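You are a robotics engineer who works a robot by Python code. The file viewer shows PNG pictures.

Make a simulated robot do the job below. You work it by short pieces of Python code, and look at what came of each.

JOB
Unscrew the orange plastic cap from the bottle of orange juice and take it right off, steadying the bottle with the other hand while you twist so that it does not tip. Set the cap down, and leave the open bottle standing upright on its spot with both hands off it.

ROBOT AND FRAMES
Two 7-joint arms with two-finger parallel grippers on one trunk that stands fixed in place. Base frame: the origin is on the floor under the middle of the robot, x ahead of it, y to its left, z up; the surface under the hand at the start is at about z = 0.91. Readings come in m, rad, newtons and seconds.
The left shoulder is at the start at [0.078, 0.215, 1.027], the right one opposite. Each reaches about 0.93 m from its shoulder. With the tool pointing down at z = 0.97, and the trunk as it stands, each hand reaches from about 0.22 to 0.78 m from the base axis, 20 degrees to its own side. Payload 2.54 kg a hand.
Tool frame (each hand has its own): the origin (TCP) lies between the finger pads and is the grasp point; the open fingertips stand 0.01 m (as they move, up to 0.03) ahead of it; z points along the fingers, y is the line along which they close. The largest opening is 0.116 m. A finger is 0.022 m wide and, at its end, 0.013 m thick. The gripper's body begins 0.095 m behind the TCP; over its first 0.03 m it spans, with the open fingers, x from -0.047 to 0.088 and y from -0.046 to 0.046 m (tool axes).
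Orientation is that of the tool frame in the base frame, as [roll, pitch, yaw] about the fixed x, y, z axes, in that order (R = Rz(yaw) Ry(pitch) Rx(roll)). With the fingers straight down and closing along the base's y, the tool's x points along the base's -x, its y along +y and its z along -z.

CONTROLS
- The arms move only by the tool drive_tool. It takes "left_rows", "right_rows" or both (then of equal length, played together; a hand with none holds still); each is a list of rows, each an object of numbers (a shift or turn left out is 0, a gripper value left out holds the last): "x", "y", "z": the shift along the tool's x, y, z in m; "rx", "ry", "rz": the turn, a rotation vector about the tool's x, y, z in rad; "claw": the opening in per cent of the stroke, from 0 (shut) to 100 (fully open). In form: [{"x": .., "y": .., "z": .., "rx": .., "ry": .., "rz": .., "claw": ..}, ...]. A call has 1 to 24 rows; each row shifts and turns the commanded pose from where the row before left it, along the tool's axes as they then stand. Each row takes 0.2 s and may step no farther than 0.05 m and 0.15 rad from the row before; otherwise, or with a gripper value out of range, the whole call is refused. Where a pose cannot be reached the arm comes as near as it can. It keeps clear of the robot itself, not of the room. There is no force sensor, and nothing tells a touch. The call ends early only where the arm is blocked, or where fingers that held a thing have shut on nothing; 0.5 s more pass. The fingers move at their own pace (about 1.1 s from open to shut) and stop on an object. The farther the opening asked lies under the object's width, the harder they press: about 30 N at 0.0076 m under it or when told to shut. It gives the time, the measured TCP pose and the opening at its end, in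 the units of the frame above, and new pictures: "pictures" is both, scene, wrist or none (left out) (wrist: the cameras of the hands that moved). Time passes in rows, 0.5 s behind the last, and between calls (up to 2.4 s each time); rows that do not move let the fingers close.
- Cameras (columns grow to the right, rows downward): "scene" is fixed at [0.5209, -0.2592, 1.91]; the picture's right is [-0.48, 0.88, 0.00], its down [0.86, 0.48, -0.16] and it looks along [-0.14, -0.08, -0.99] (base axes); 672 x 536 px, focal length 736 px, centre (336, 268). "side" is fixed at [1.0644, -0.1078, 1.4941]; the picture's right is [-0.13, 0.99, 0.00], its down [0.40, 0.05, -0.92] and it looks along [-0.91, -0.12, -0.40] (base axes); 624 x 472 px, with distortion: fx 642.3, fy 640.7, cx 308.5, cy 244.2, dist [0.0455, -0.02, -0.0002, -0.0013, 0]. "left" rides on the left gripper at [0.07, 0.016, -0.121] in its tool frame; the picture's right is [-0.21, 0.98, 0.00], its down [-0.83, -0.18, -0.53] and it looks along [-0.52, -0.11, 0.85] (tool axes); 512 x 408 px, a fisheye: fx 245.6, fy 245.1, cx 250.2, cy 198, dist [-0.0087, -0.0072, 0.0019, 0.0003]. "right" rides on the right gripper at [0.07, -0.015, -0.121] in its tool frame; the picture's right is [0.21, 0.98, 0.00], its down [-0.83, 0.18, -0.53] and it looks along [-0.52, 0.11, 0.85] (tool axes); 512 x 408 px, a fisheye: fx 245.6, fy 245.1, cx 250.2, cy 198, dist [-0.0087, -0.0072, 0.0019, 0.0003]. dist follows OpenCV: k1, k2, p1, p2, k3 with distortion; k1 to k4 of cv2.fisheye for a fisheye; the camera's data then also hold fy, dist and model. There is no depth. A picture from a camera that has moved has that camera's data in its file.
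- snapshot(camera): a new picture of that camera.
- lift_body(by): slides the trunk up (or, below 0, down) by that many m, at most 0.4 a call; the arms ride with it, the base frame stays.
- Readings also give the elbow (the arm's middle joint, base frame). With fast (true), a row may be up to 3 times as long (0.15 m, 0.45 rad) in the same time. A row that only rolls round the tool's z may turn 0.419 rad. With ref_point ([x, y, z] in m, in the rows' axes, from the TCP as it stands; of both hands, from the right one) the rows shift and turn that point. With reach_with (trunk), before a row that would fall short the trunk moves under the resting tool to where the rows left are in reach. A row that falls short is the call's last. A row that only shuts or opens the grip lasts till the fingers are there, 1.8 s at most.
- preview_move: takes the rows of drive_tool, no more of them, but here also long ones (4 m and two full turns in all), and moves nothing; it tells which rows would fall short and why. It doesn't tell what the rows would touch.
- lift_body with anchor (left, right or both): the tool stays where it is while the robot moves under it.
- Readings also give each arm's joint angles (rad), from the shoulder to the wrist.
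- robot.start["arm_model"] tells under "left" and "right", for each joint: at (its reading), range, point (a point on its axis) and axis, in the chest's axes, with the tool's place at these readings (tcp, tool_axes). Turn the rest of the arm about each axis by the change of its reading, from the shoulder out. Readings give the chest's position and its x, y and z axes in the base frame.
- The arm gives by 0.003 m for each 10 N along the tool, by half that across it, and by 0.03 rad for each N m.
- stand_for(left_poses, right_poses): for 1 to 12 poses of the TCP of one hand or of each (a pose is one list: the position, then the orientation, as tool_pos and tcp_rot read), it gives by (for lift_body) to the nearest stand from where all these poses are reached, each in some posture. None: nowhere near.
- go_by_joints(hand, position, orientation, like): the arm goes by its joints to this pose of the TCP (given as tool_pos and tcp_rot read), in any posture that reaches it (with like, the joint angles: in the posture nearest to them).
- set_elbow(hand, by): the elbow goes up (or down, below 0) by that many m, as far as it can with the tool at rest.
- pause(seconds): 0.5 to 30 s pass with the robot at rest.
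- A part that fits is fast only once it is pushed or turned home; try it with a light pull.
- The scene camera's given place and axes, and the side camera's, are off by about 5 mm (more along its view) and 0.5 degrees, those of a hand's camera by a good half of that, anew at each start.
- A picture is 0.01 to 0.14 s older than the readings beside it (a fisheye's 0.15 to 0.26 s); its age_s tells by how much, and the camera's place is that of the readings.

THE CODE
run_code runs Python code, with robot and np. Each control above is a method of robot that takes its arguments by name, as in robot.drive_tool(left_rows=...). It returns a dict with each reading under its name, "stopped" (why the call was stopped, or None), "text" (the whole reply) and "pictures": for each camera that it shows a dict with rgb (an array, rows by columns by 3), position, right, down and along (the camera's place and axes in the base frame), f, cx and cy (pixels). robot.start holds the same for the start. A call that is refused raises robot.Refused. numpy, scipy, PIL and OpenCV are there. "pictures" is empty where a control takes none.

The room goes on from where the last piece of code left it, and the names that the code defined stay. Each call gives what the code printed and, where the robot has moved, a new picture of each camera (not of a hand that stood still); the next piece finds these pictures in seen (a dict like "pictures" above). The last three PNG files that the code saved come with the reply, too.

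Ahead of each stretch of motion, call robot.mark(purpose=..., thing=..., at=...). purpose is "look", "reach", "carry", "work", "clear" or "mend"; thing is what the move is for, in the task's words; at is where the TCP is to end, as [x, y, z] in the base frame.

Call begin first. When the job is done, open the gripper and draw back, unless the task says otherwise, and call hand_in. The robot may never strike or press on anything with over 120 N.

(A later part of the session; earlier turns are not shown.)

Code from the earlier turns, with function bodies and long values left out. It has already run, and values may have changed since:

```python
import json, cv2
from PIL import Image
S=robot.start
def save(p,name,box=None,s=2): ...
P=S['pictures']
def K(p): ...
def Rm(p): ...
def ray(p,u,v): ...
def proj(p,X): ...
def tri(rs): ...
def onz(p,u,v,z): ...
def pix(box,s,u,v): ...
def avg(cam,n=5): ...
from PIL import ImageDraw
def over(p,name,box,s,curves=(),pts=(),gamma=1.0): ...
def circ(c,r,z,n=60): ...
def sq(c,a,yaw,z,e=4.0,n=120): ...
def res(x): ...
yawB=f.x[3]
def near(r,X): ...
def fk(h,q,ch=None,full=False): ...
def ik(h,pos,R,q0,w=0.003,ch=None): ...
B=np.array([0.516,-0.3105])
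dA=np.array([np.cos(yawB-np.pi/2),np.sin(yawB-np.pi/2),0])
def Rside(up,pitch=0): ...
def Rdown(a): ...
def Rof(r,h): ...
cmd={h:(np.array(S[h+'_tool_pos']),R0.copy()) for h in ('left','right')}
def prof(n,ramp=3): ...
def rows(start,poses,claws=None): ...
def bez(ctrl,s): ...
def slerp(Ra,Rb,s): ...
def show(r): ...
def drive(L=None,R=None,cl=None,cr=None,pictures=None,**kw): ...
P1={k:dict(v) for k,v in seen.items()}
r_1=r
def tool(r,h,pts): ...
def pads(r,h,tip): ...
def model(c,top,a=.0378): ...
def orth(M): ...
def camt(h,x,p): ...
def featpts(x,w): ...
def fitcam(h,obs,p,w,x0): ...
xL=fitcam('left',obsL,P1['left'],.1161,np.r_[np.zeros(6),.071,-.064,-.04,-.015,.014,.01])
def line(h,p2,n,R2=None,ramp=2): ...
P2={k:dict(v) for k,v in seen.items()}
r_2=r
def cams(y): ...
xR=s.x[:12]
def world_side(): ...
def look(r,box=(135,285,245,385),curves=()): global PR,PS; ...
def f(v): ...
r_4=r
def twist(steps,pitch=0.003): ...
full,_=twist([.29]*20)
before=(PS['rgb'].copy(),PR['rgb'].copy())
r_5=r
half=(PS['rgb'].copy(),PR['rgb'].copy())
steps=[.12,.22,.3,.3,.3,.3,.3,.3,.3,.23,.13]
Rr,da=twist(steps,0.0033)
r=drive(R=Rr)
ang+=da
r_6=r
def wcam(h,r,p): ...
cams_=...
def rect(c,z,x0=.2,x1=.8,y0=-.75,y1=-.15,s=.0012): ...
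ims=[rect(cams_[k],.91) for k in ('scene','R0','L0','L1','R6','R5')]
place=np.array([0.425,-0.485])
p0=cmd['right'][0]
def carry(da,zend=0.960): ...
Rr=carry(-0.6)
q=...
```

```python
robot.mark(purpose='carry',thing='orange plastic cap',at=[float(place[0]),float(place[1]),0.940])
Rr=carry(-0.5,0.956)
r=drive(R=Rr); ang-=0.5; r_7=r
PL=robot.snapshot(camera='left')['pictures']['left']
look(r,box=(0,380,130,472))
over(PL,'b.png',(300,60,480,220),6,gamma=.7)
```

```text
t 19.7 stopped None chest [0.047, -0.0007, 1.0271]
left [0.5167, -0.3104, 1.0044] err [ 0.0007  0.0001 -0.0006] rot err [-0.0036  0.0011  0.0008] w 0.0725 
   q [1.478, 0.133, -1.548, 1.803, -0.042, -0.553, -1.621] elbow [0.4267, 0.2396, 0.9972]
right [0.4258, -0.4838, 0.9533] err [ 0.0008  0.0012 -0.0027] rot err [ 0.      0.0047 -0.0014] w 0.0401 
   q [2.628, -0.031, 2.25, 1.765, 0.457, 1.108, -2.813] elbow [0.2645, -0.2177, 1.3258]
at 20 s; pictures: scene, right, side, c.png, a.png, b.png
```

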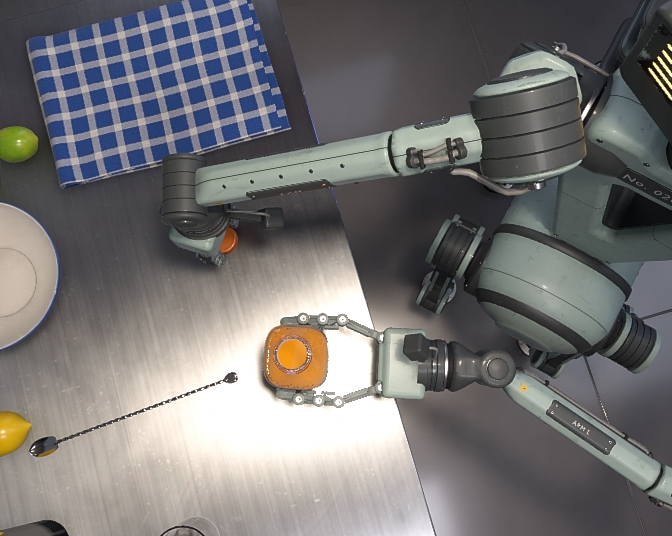

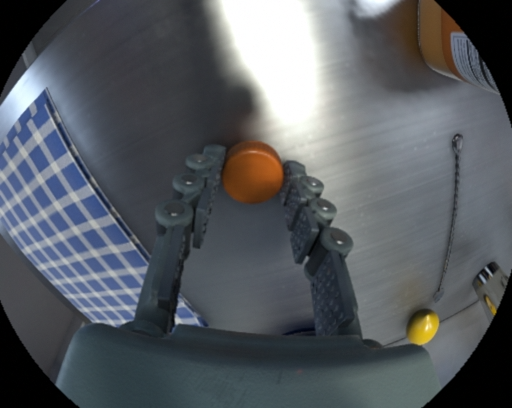

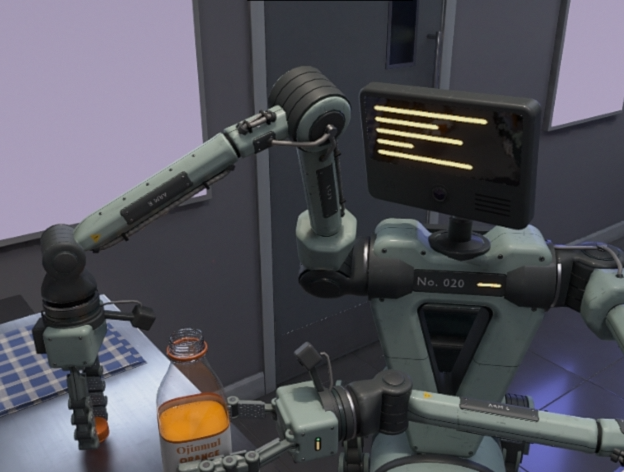

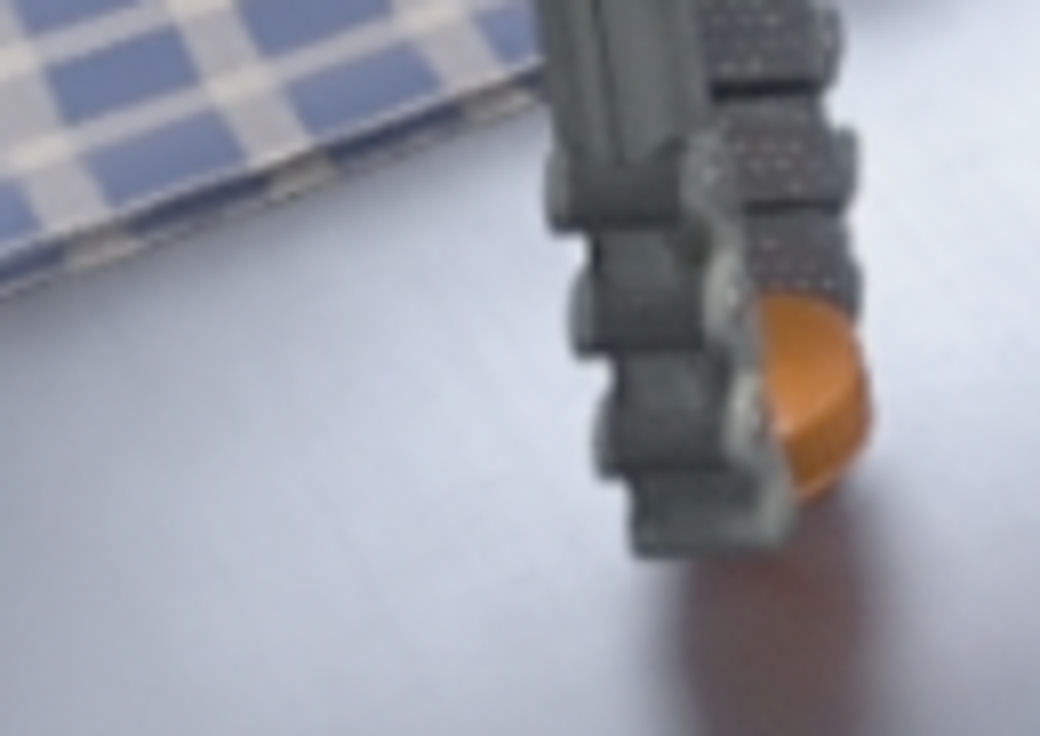

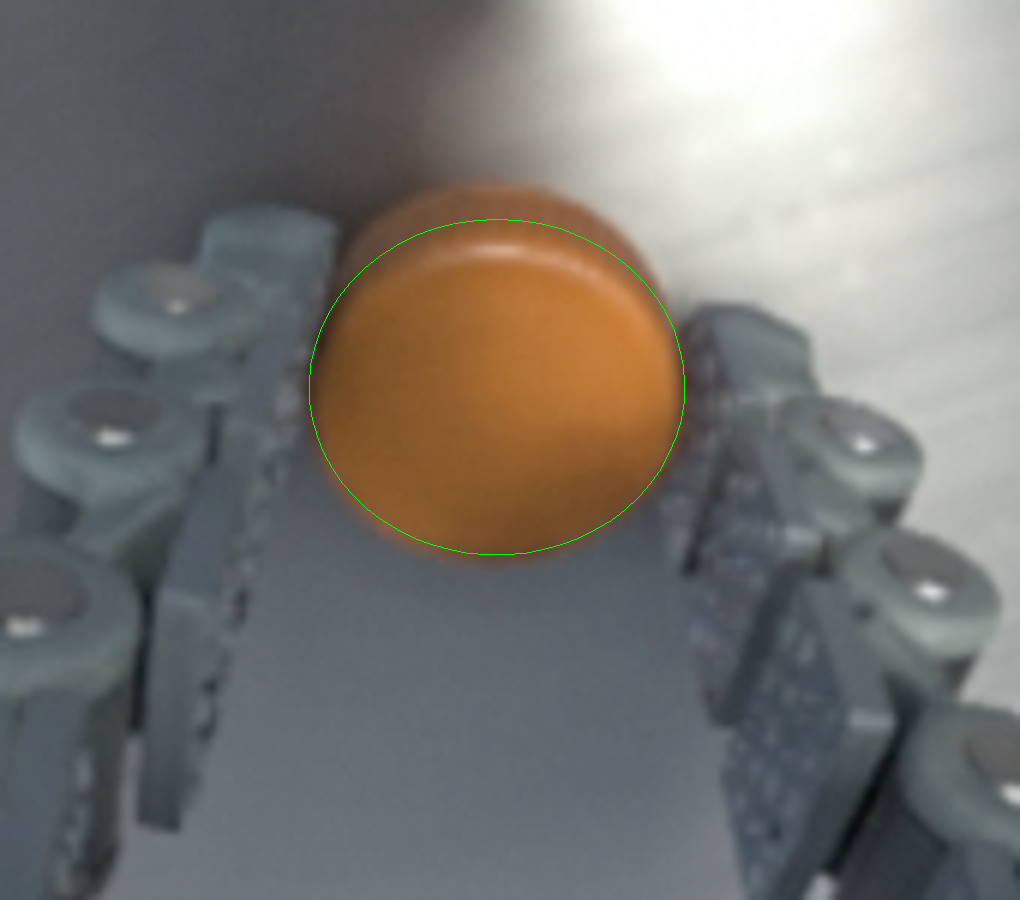

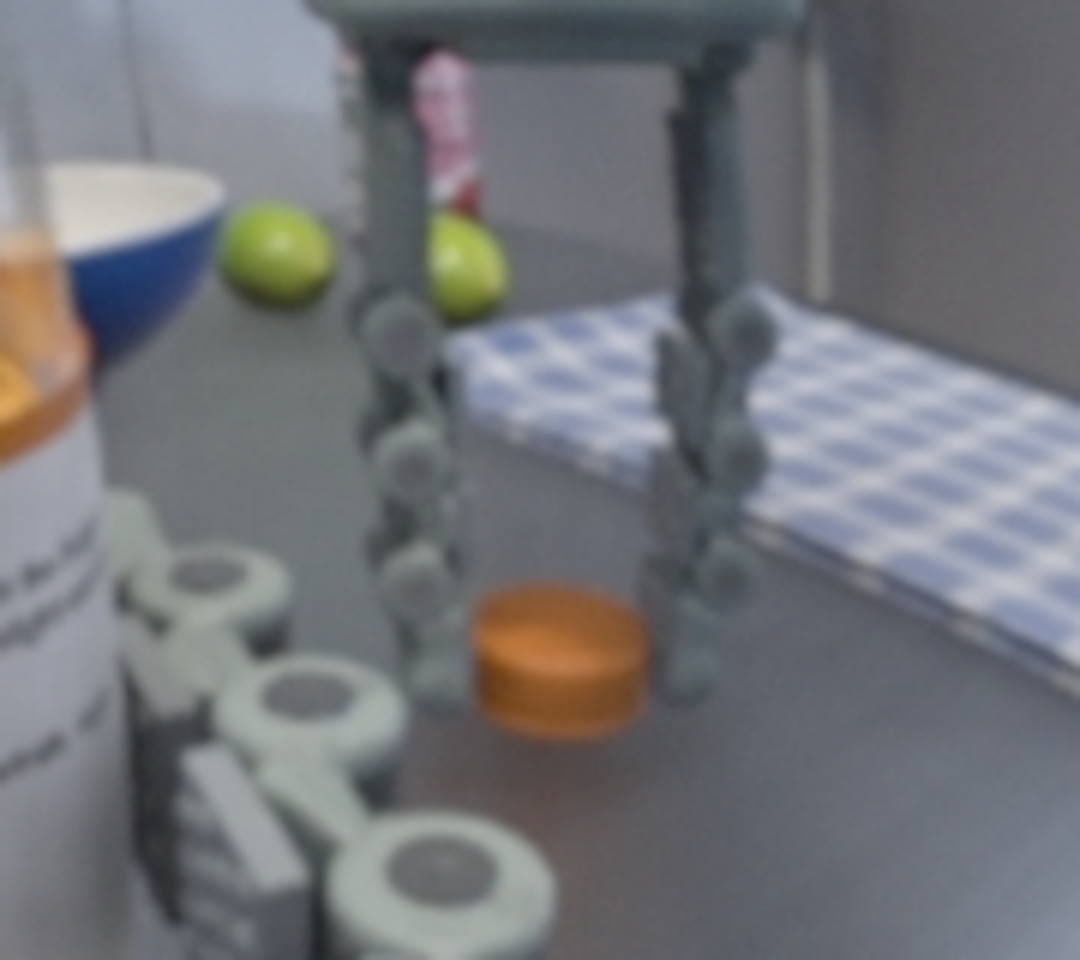

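```python
R7=wcam('right',r_7,PR)
X,e=tri([ray(P['scene'],231,377.5),ray(cams_['R0'],255.5,213.5),ray(cams_['R5'],283,51.5),ray(R7,457.5,142)]);print('spoon knob',X,e)
X2,e=tri([ray(P['scene'],289,127.5),ray(cams_['R0'],241.5,47.5),ray(cams_['R6'],74,60),ray(R7,47,88),ray(PS,146,362)]);print('cloth corner',X2,e)
if abs(X[2]-0.917)<0.005:
    Rr=line('right',cmd['right'][0]-[0,0,.0135],4)
    r=drive(R=Rr); r_8=r
    PL=robot.snapshot(camera='left')['pictures']['left']
    look(r,box=(0,380,130,472))
    over(PL,'b.png',(340,120,450,220),9,gamma=.7)
```

```text
spoon knob [ 0.5834 -0.385   0.9086] [np.float64(0.0038), np.float64(0.0032), np.float64(0.0045), np.float64(0.0035)]
cloth corner [ 0.2335 -0.4889  0.9061] [np.float64(0.0049), np.float64(0.0011), np.float64(0.0015), np.float64(0.0029), np.float64(0.0019)]
at 20 s; pictures: none, as the robot has not moved
```

```python
L7=wcam('left',r_7,PL); R2=wcam('right',r_2,P2['right']); R4=wcam('right',r_4,dict(PR,rgb=before[1]))
allc={'scene':dict(P['scene'],rgb=P1['scene']['rgb']),'side':dict(PS,rgb=P['side']['rgb']),'R0':cams_['R0'],'R5':cams_['R5'],'R6':cams_['R6'],'R7':R7,'L1':cams_['L1']}
X3=np.array([0.4657,-0.7279,0.912])
feat={'knob':X,'c1':X2,'c2':X3}
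W=Image.new('RGB',(7*240,3*240));boxes={}
for i,(fn,Xf) in enumerate(feat.items()):
    for j,(cn,c) in enumerate(allc.items()):
        u,v=proj(c,Xf)[0].round().astype(int); boxes[fn,cn]=(u-12,v-12)
        im=over(c,None,(u-12,v-12,u+12,v+12),10,gamma=.8); ImageDraw.Draw(im).text((2,2),fn+' '+cn,fill=(255,0,0)); W.paste(im,(j*240,i*240))
W.save('a.png')
over(R7,'b.png',(390,0,512,170),6,curves=[sq([.5172,-.3113],.0355,yawB,z,3.3) for z in (.90,.91)],gamma=.7)
over(cams_['L1'],'c.png',(210,190,320,260),9,curves=[sq([.5172,-.3113],.0335,yawB,z,3.3) for z in (.90,.91)],gamma=.7)
```

```text
at 20 s; pictures: a.png, b.png, c.png
```

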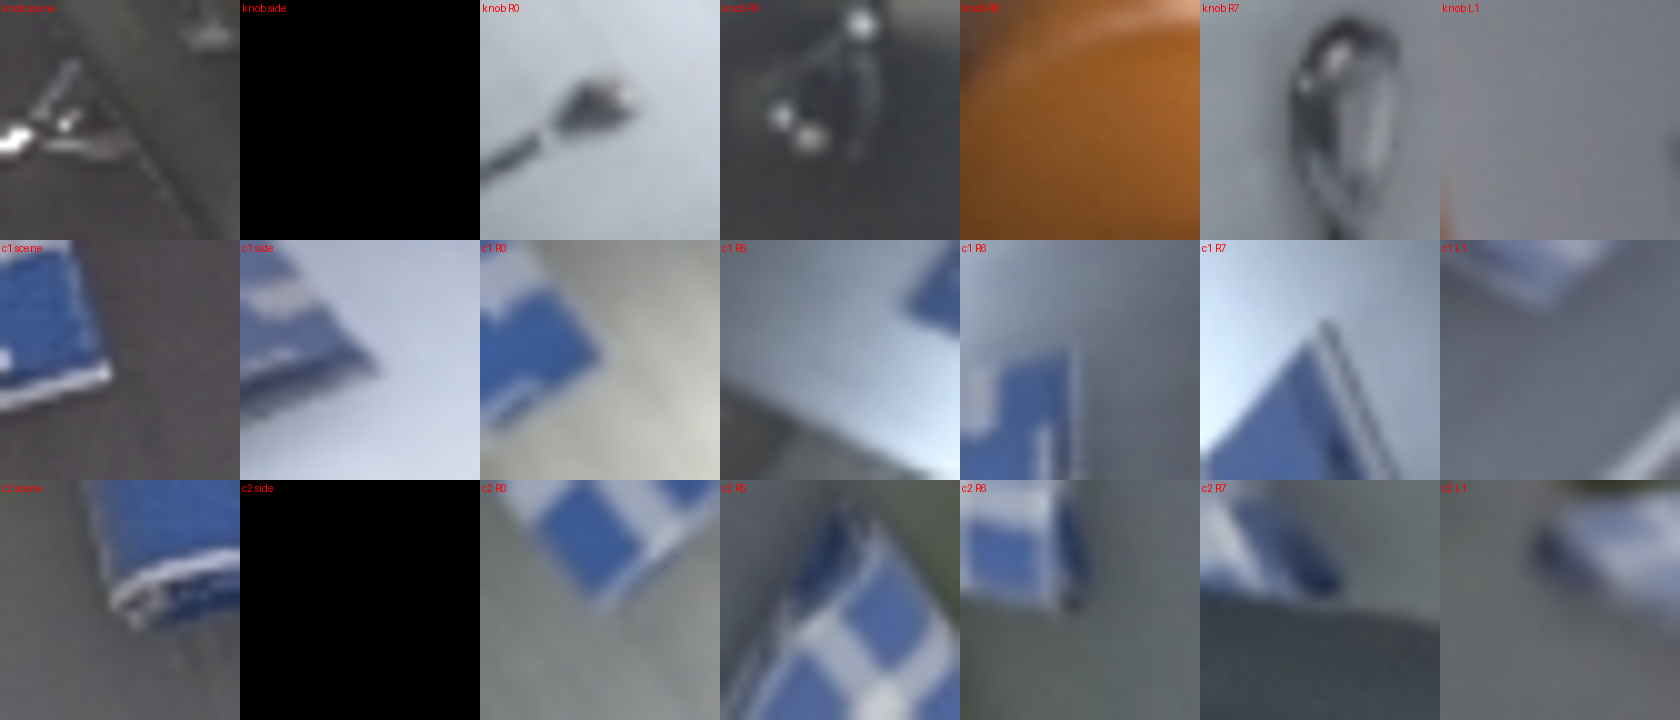

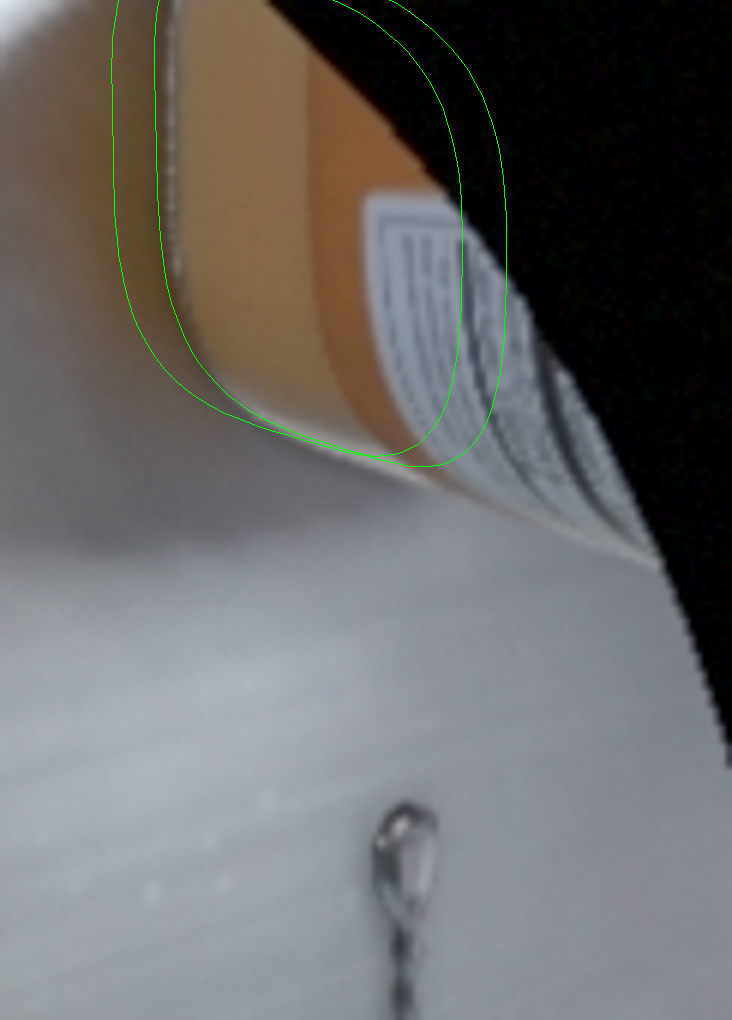

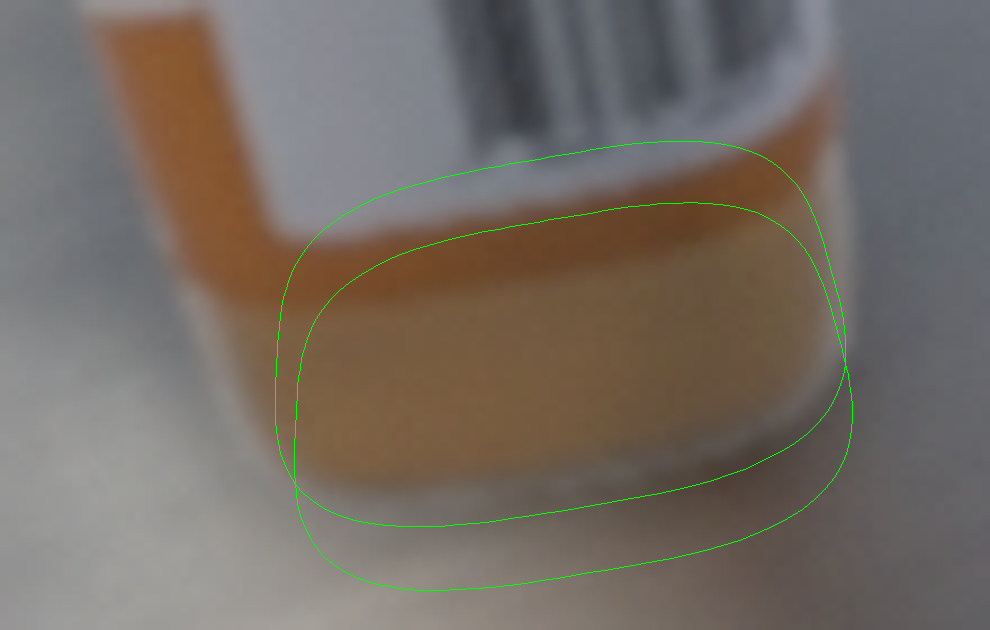

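```python
robot.mark(purpose='carry',thing='orange plastic cap',at=[float(place[0]),float(place[1]),0.940])
Rr=line('right',cmd['right'][0]-[0,0,.0145],4)
r=drive(R=Rr); r_8=r
PL=robot.snapshot(camera='left')['pictures']['left']
look(r,box=(50,400,130,472))
over(PL,'b.png',(340,120,450,220),9,gamma=.7)
```

```text
t 20.9 stopped None chest [0.047, -0.0007, 1.0271]
left [0.5167, -0.3104, 1.0044] err [ 0.0007  0.0001 -0.0006] rot err [-0.0046  0.0015 -0.0012] w 0.0725 
   q [1.478, 0.133, -1.548, 1.803, -0.042, -0.553, -1.621] elbow [0.4267, 0.2396, 0.9972]
right [0.4238, -0.4842, 0.9417] err [-0.0012  0.0008  0.0002] rot err [ 0.      0.0047 -0.0014] w 0.0401 
   q [2.618, -0.021, 2.258, 1.782, 0.466, 1.075, -2.82] elbow [0.2648, -0.223, 1.3236]
at 21 s; pictures: scene, right, side, c.png, a.png, b.png
```

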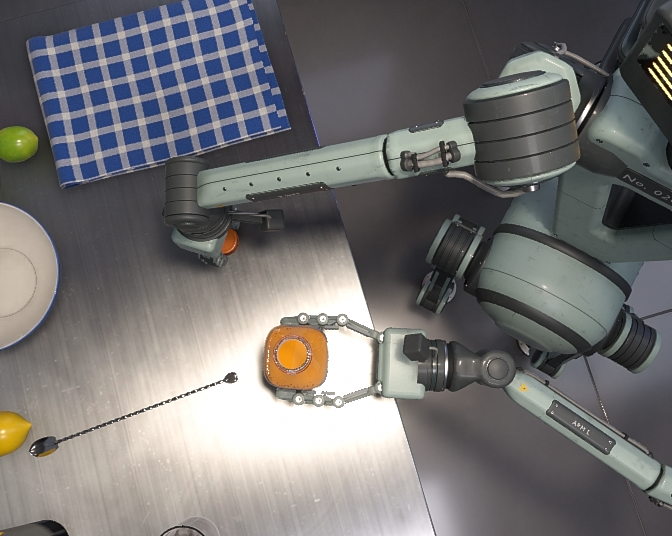

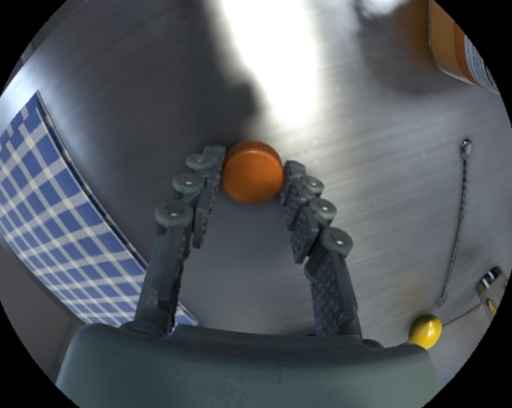

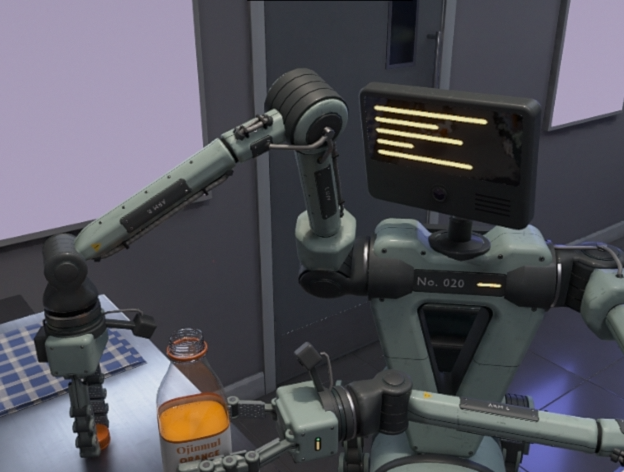

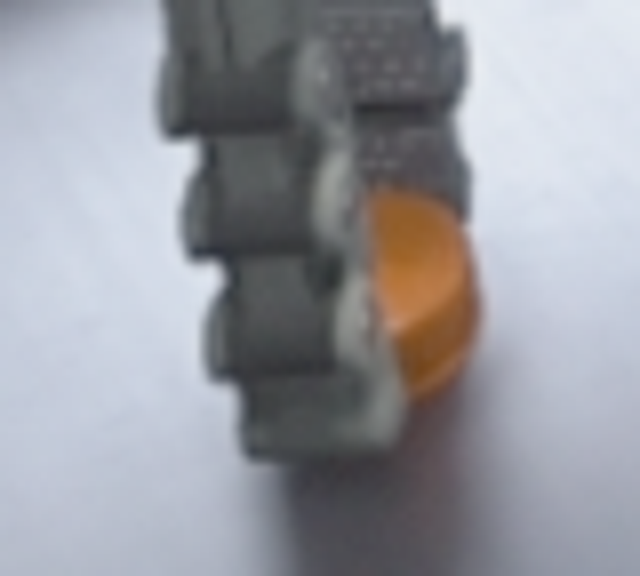

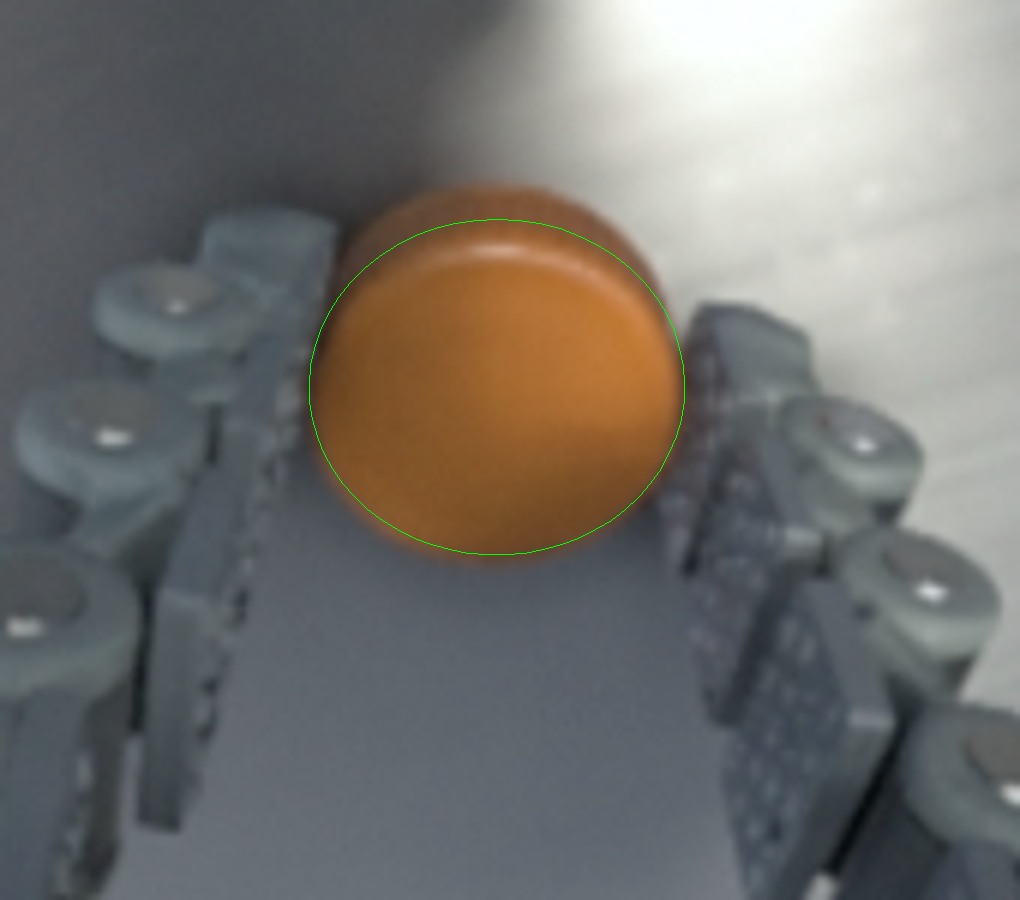

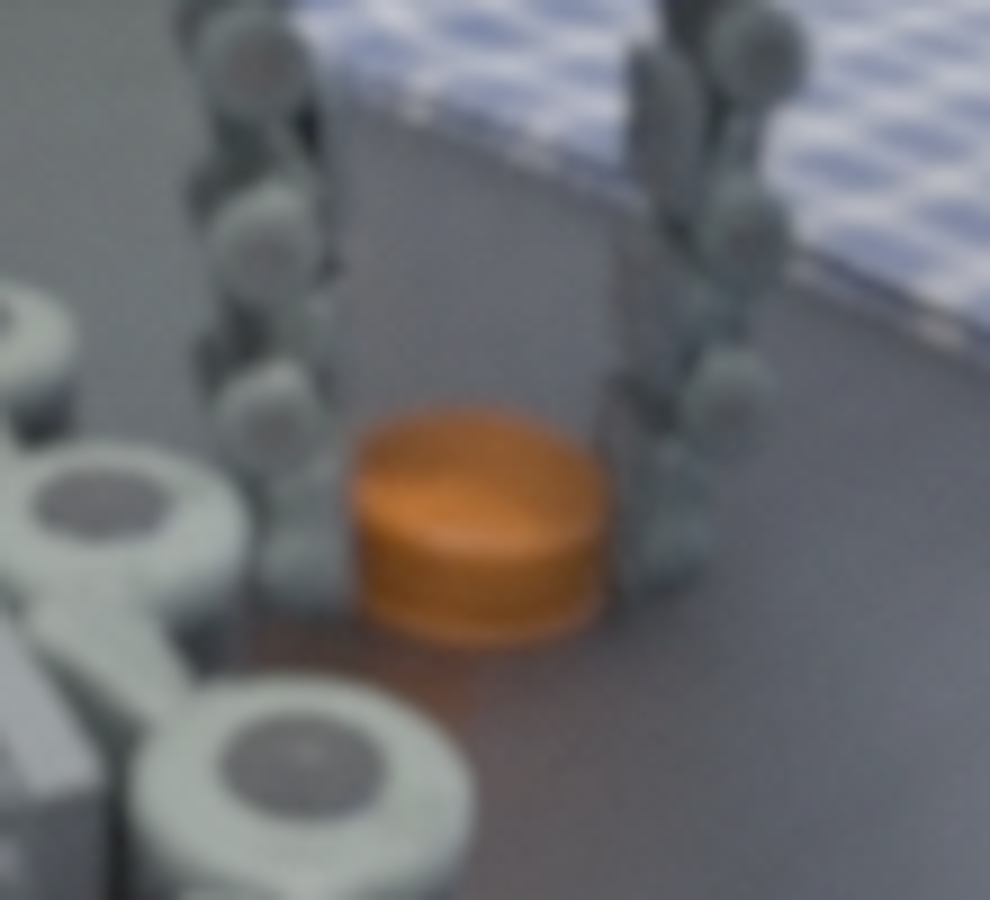

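```python
Rr=line('right',cmd['right'][0]-[0,0,.0035],2)
r=drive(R=Rr); r_9=r
PL=robot.snapshot(camera='left')['pictures']['left']
look(r,box=(50,400,130,472))
over(PL,'b.png',(340,120,450,220),9,gamma=.7)
```

```text
t 21.5 stopped None chest [0.0467, -0.0004, 1.0272]
left [0.5167, -0.3103, 1.0044] err [ 0.0007  0.0002 -0.0006] rot err [-0.0037  0.0009 -0.0022] w 0.0725 
   q [1.478, 0.131, -1.55, 1.801, -0.044, -0.553, -1.621] elbow [0.4267, 0.2396, 0.9972]
right [0.4236, -0.4843, 0.9412] err [-0.0014  0.0007  0.0032] rot err [-0.0026 -0.0022 -0.0004] w 0.0401 
   q [2.62, -0.019, 2.26, 1.787, 0.469, 1.066, -2.826] elbow [0.2628, -0.2237, 1.3239]
at 22 s; pictures: scene, left, side, c.png, a.png, b.png
```

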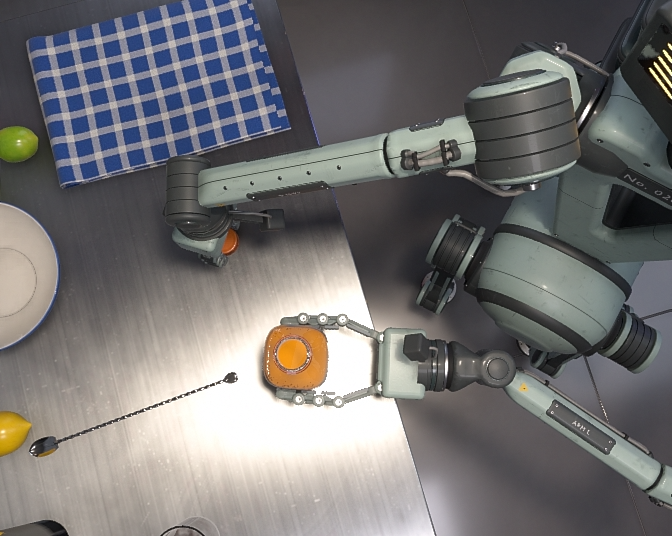

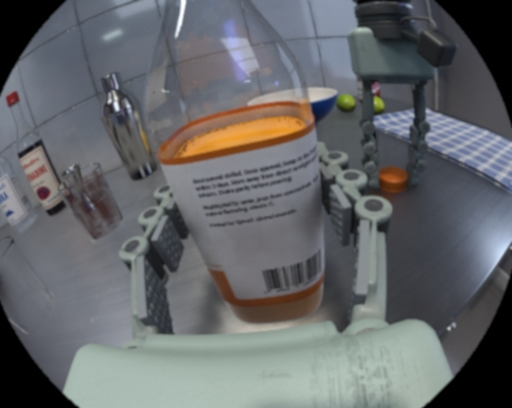

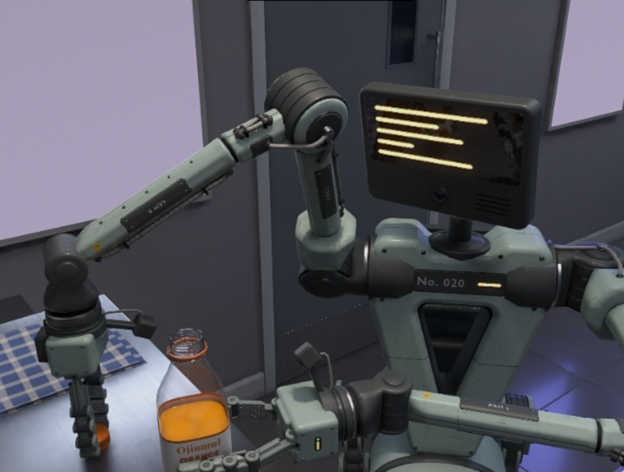

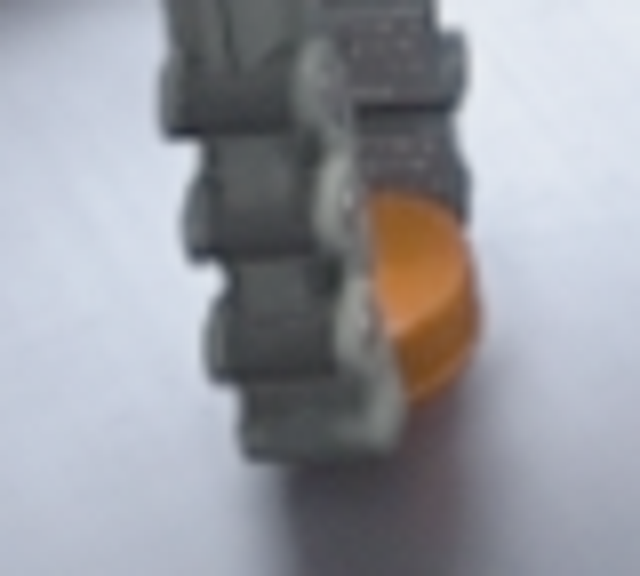

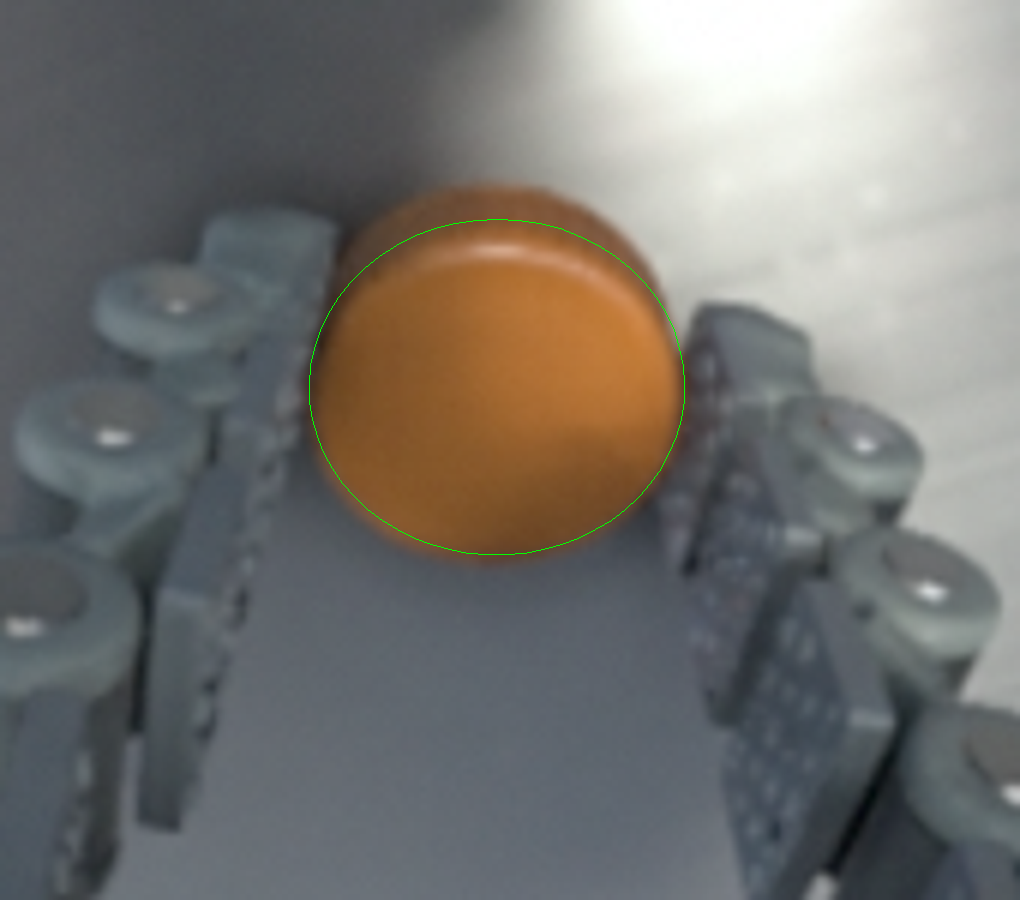

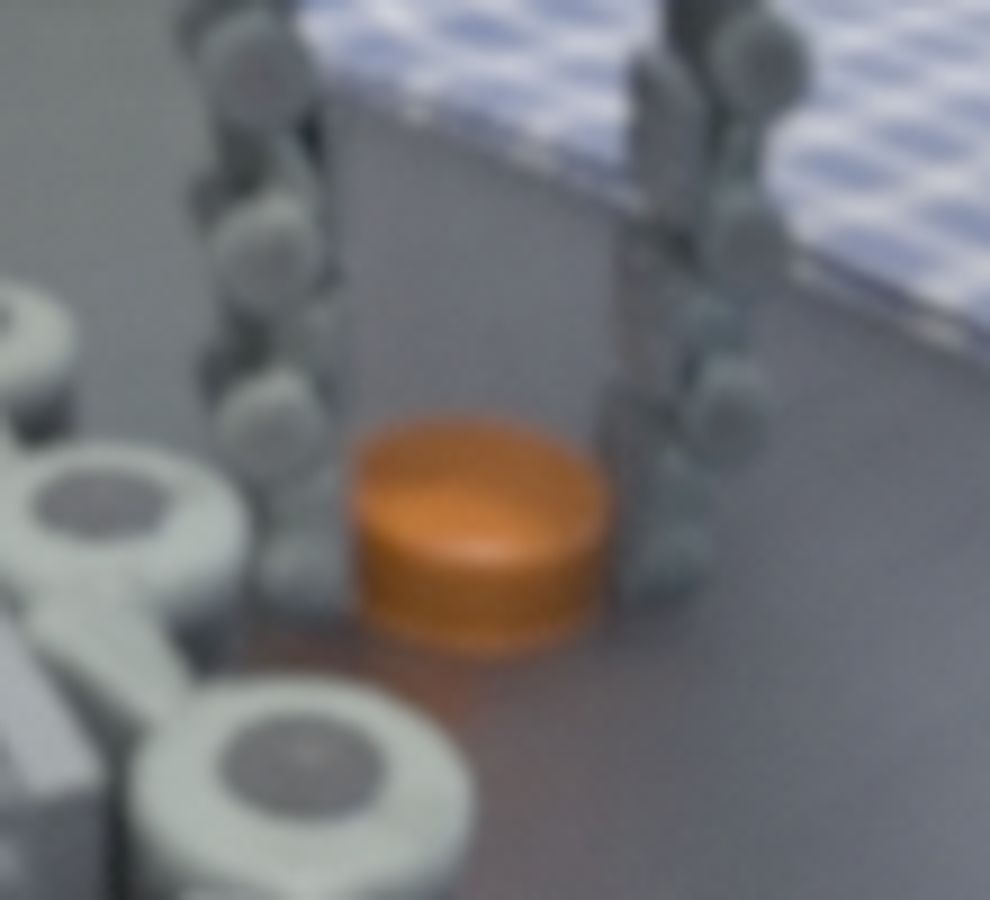

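```python
pr,Rr_=cmd['right'];pl,Rl_=cmd['left']
pr1=pr+[0,0,.0025]
endR=pr1+np.array([-.02,-.035,.14]); endL=pl-0.14*dA+[0,0,.015]
robot.mark(purpose='clear',thing='orange plastic cap and bottle of orange juice',at=endR.tolist())
ss=prof(8,3)
Rr=[(pr1,Rr_)]*2+[(bez([pr1,pr1+[0,0,.09],endR],s),Rr_) for s in ss]
L=[(pl,Rl_)]*2+[(pl+(endL-pl)*s,Rl_) for s in ss]
pv=robot.preview_move(left_rows=rows(cmd['left'],L),right_rows=rows(cmd['right'],Rr))['text'];print(pv)
if 'every row' in pv:
    r=drive(L,Rr,cl=[63,100]+[100]*8,cr=[33,62,62,66,74,84,94,100,100,100])
    F={k:robot.snapshot(camera=k)['pictures'][k] for k in ('scene','side','left')}
    W=Image.new('RGB',(1440,720))
    W.paste(over(P['scene'],None,(240,300,360,420),6),(0,0));W.paste(over(F['scene'],None,(240,300,360,420),6),(720,0));W.save('a.png')
    over(F['side'],'b.png',(60,310,260,472),5)
```

```text
every row is in reach
t 24.5 stopped None chest [0.0469, -0.0007, 1.0271]
left [0.4534, -0.185, 1.0193] err [-0.0009 -0.0002 -0.0007] rot err [-0.0037  0.001  -0.0032] w 0.1158 
   q [1.517, 0.494, -1.545, 2.255, 0.0, -0.644, -1.616] elbow [0.3938, 0.3648, 1.0111]
right [0.4052, -0.5191, 1.0806] err [0.0002 0.0009 0.0001] rot err [-0.0024 -0.0032 -0.0004] w 0.1162 
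   q [2.744, 0.0, 2.128, 1.503, 0.342, 1.426, -2.806] elbow [0.2245, -0.2325, 1.345]
at 24 s; pictures: scene, right, left, side, a.png, b.png
```

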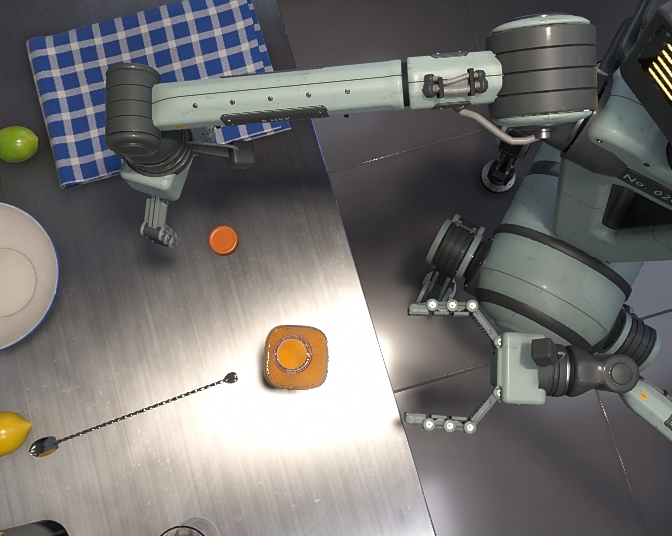

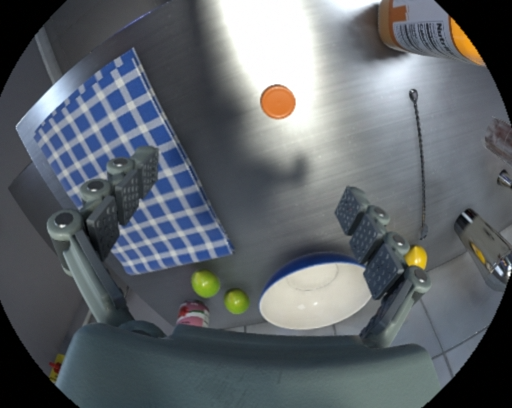

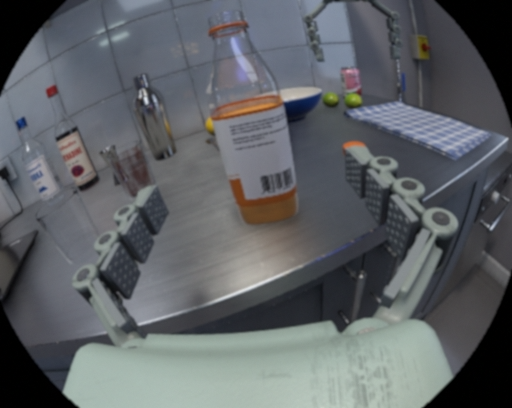

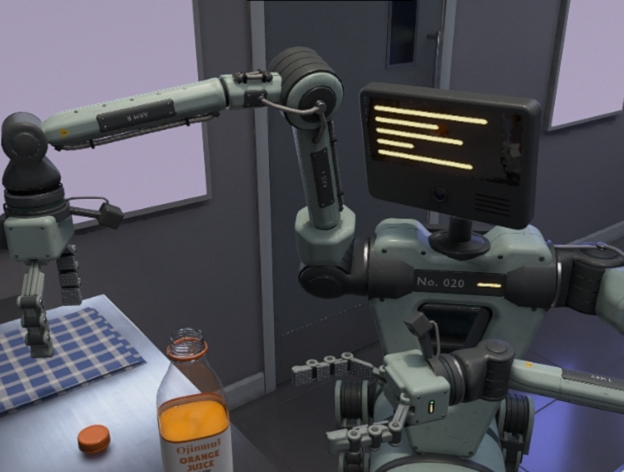

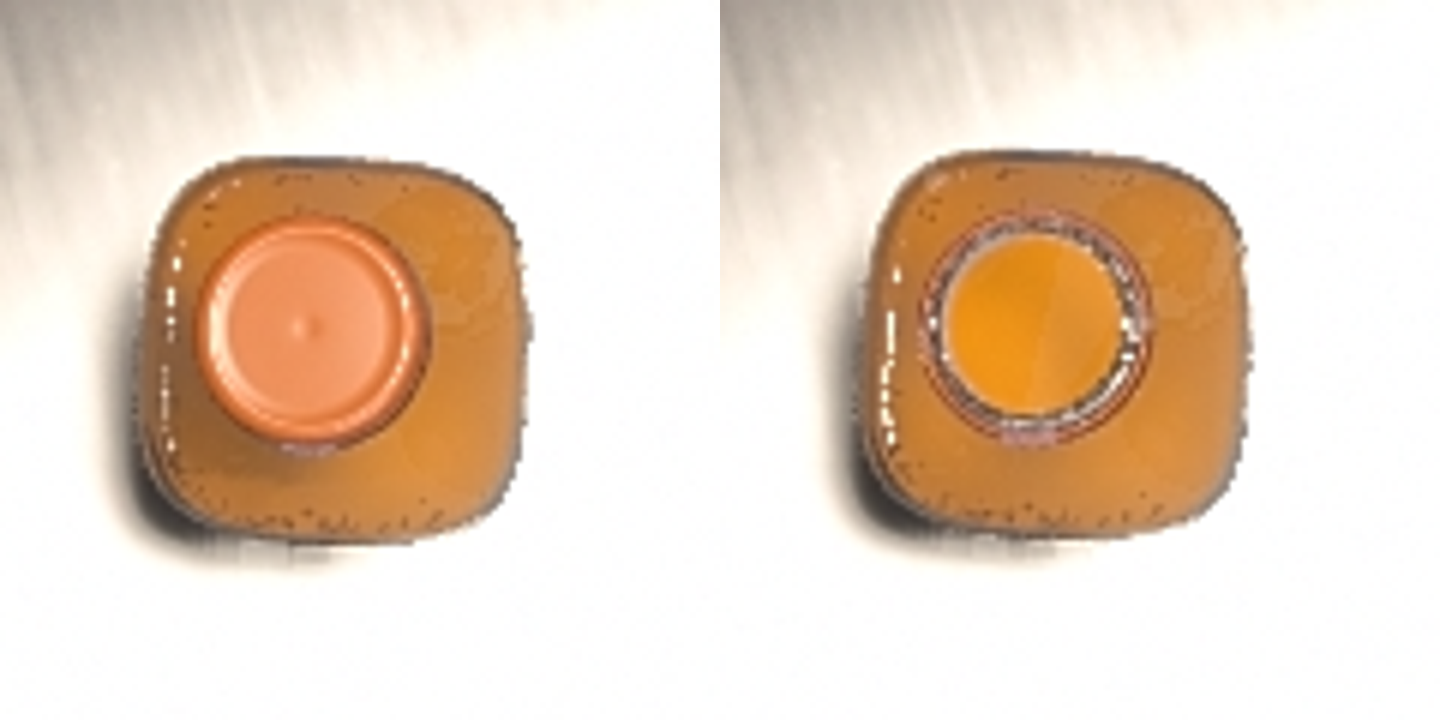

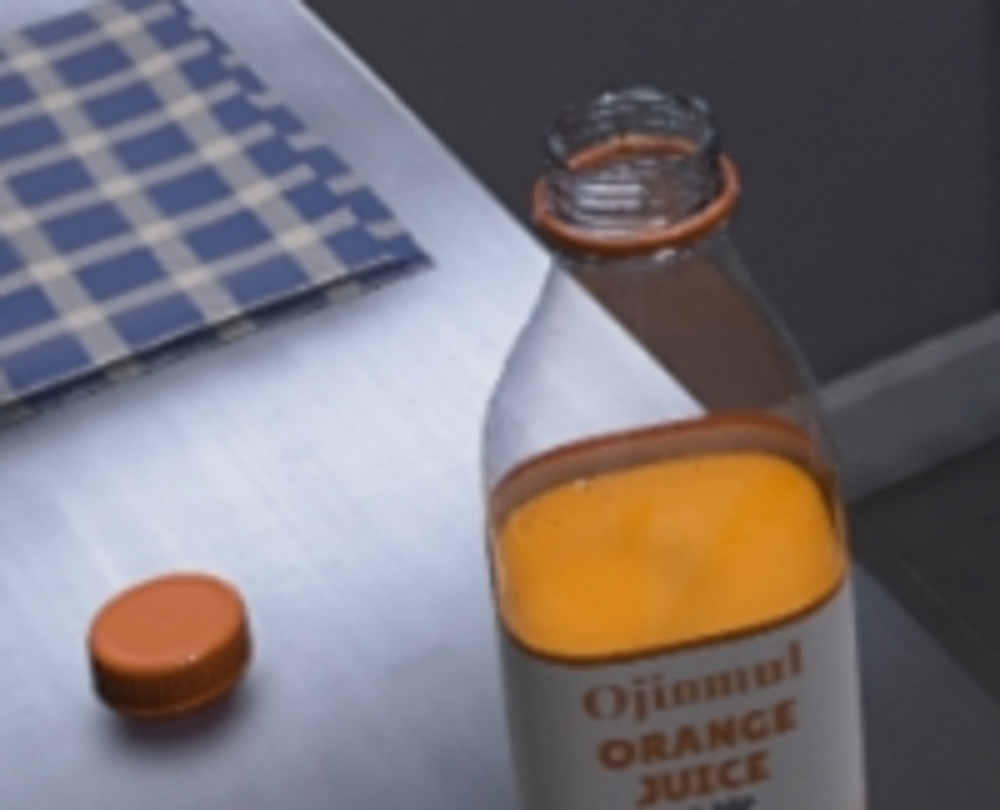

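Request:
hand_in()

```text
Handed in.
```

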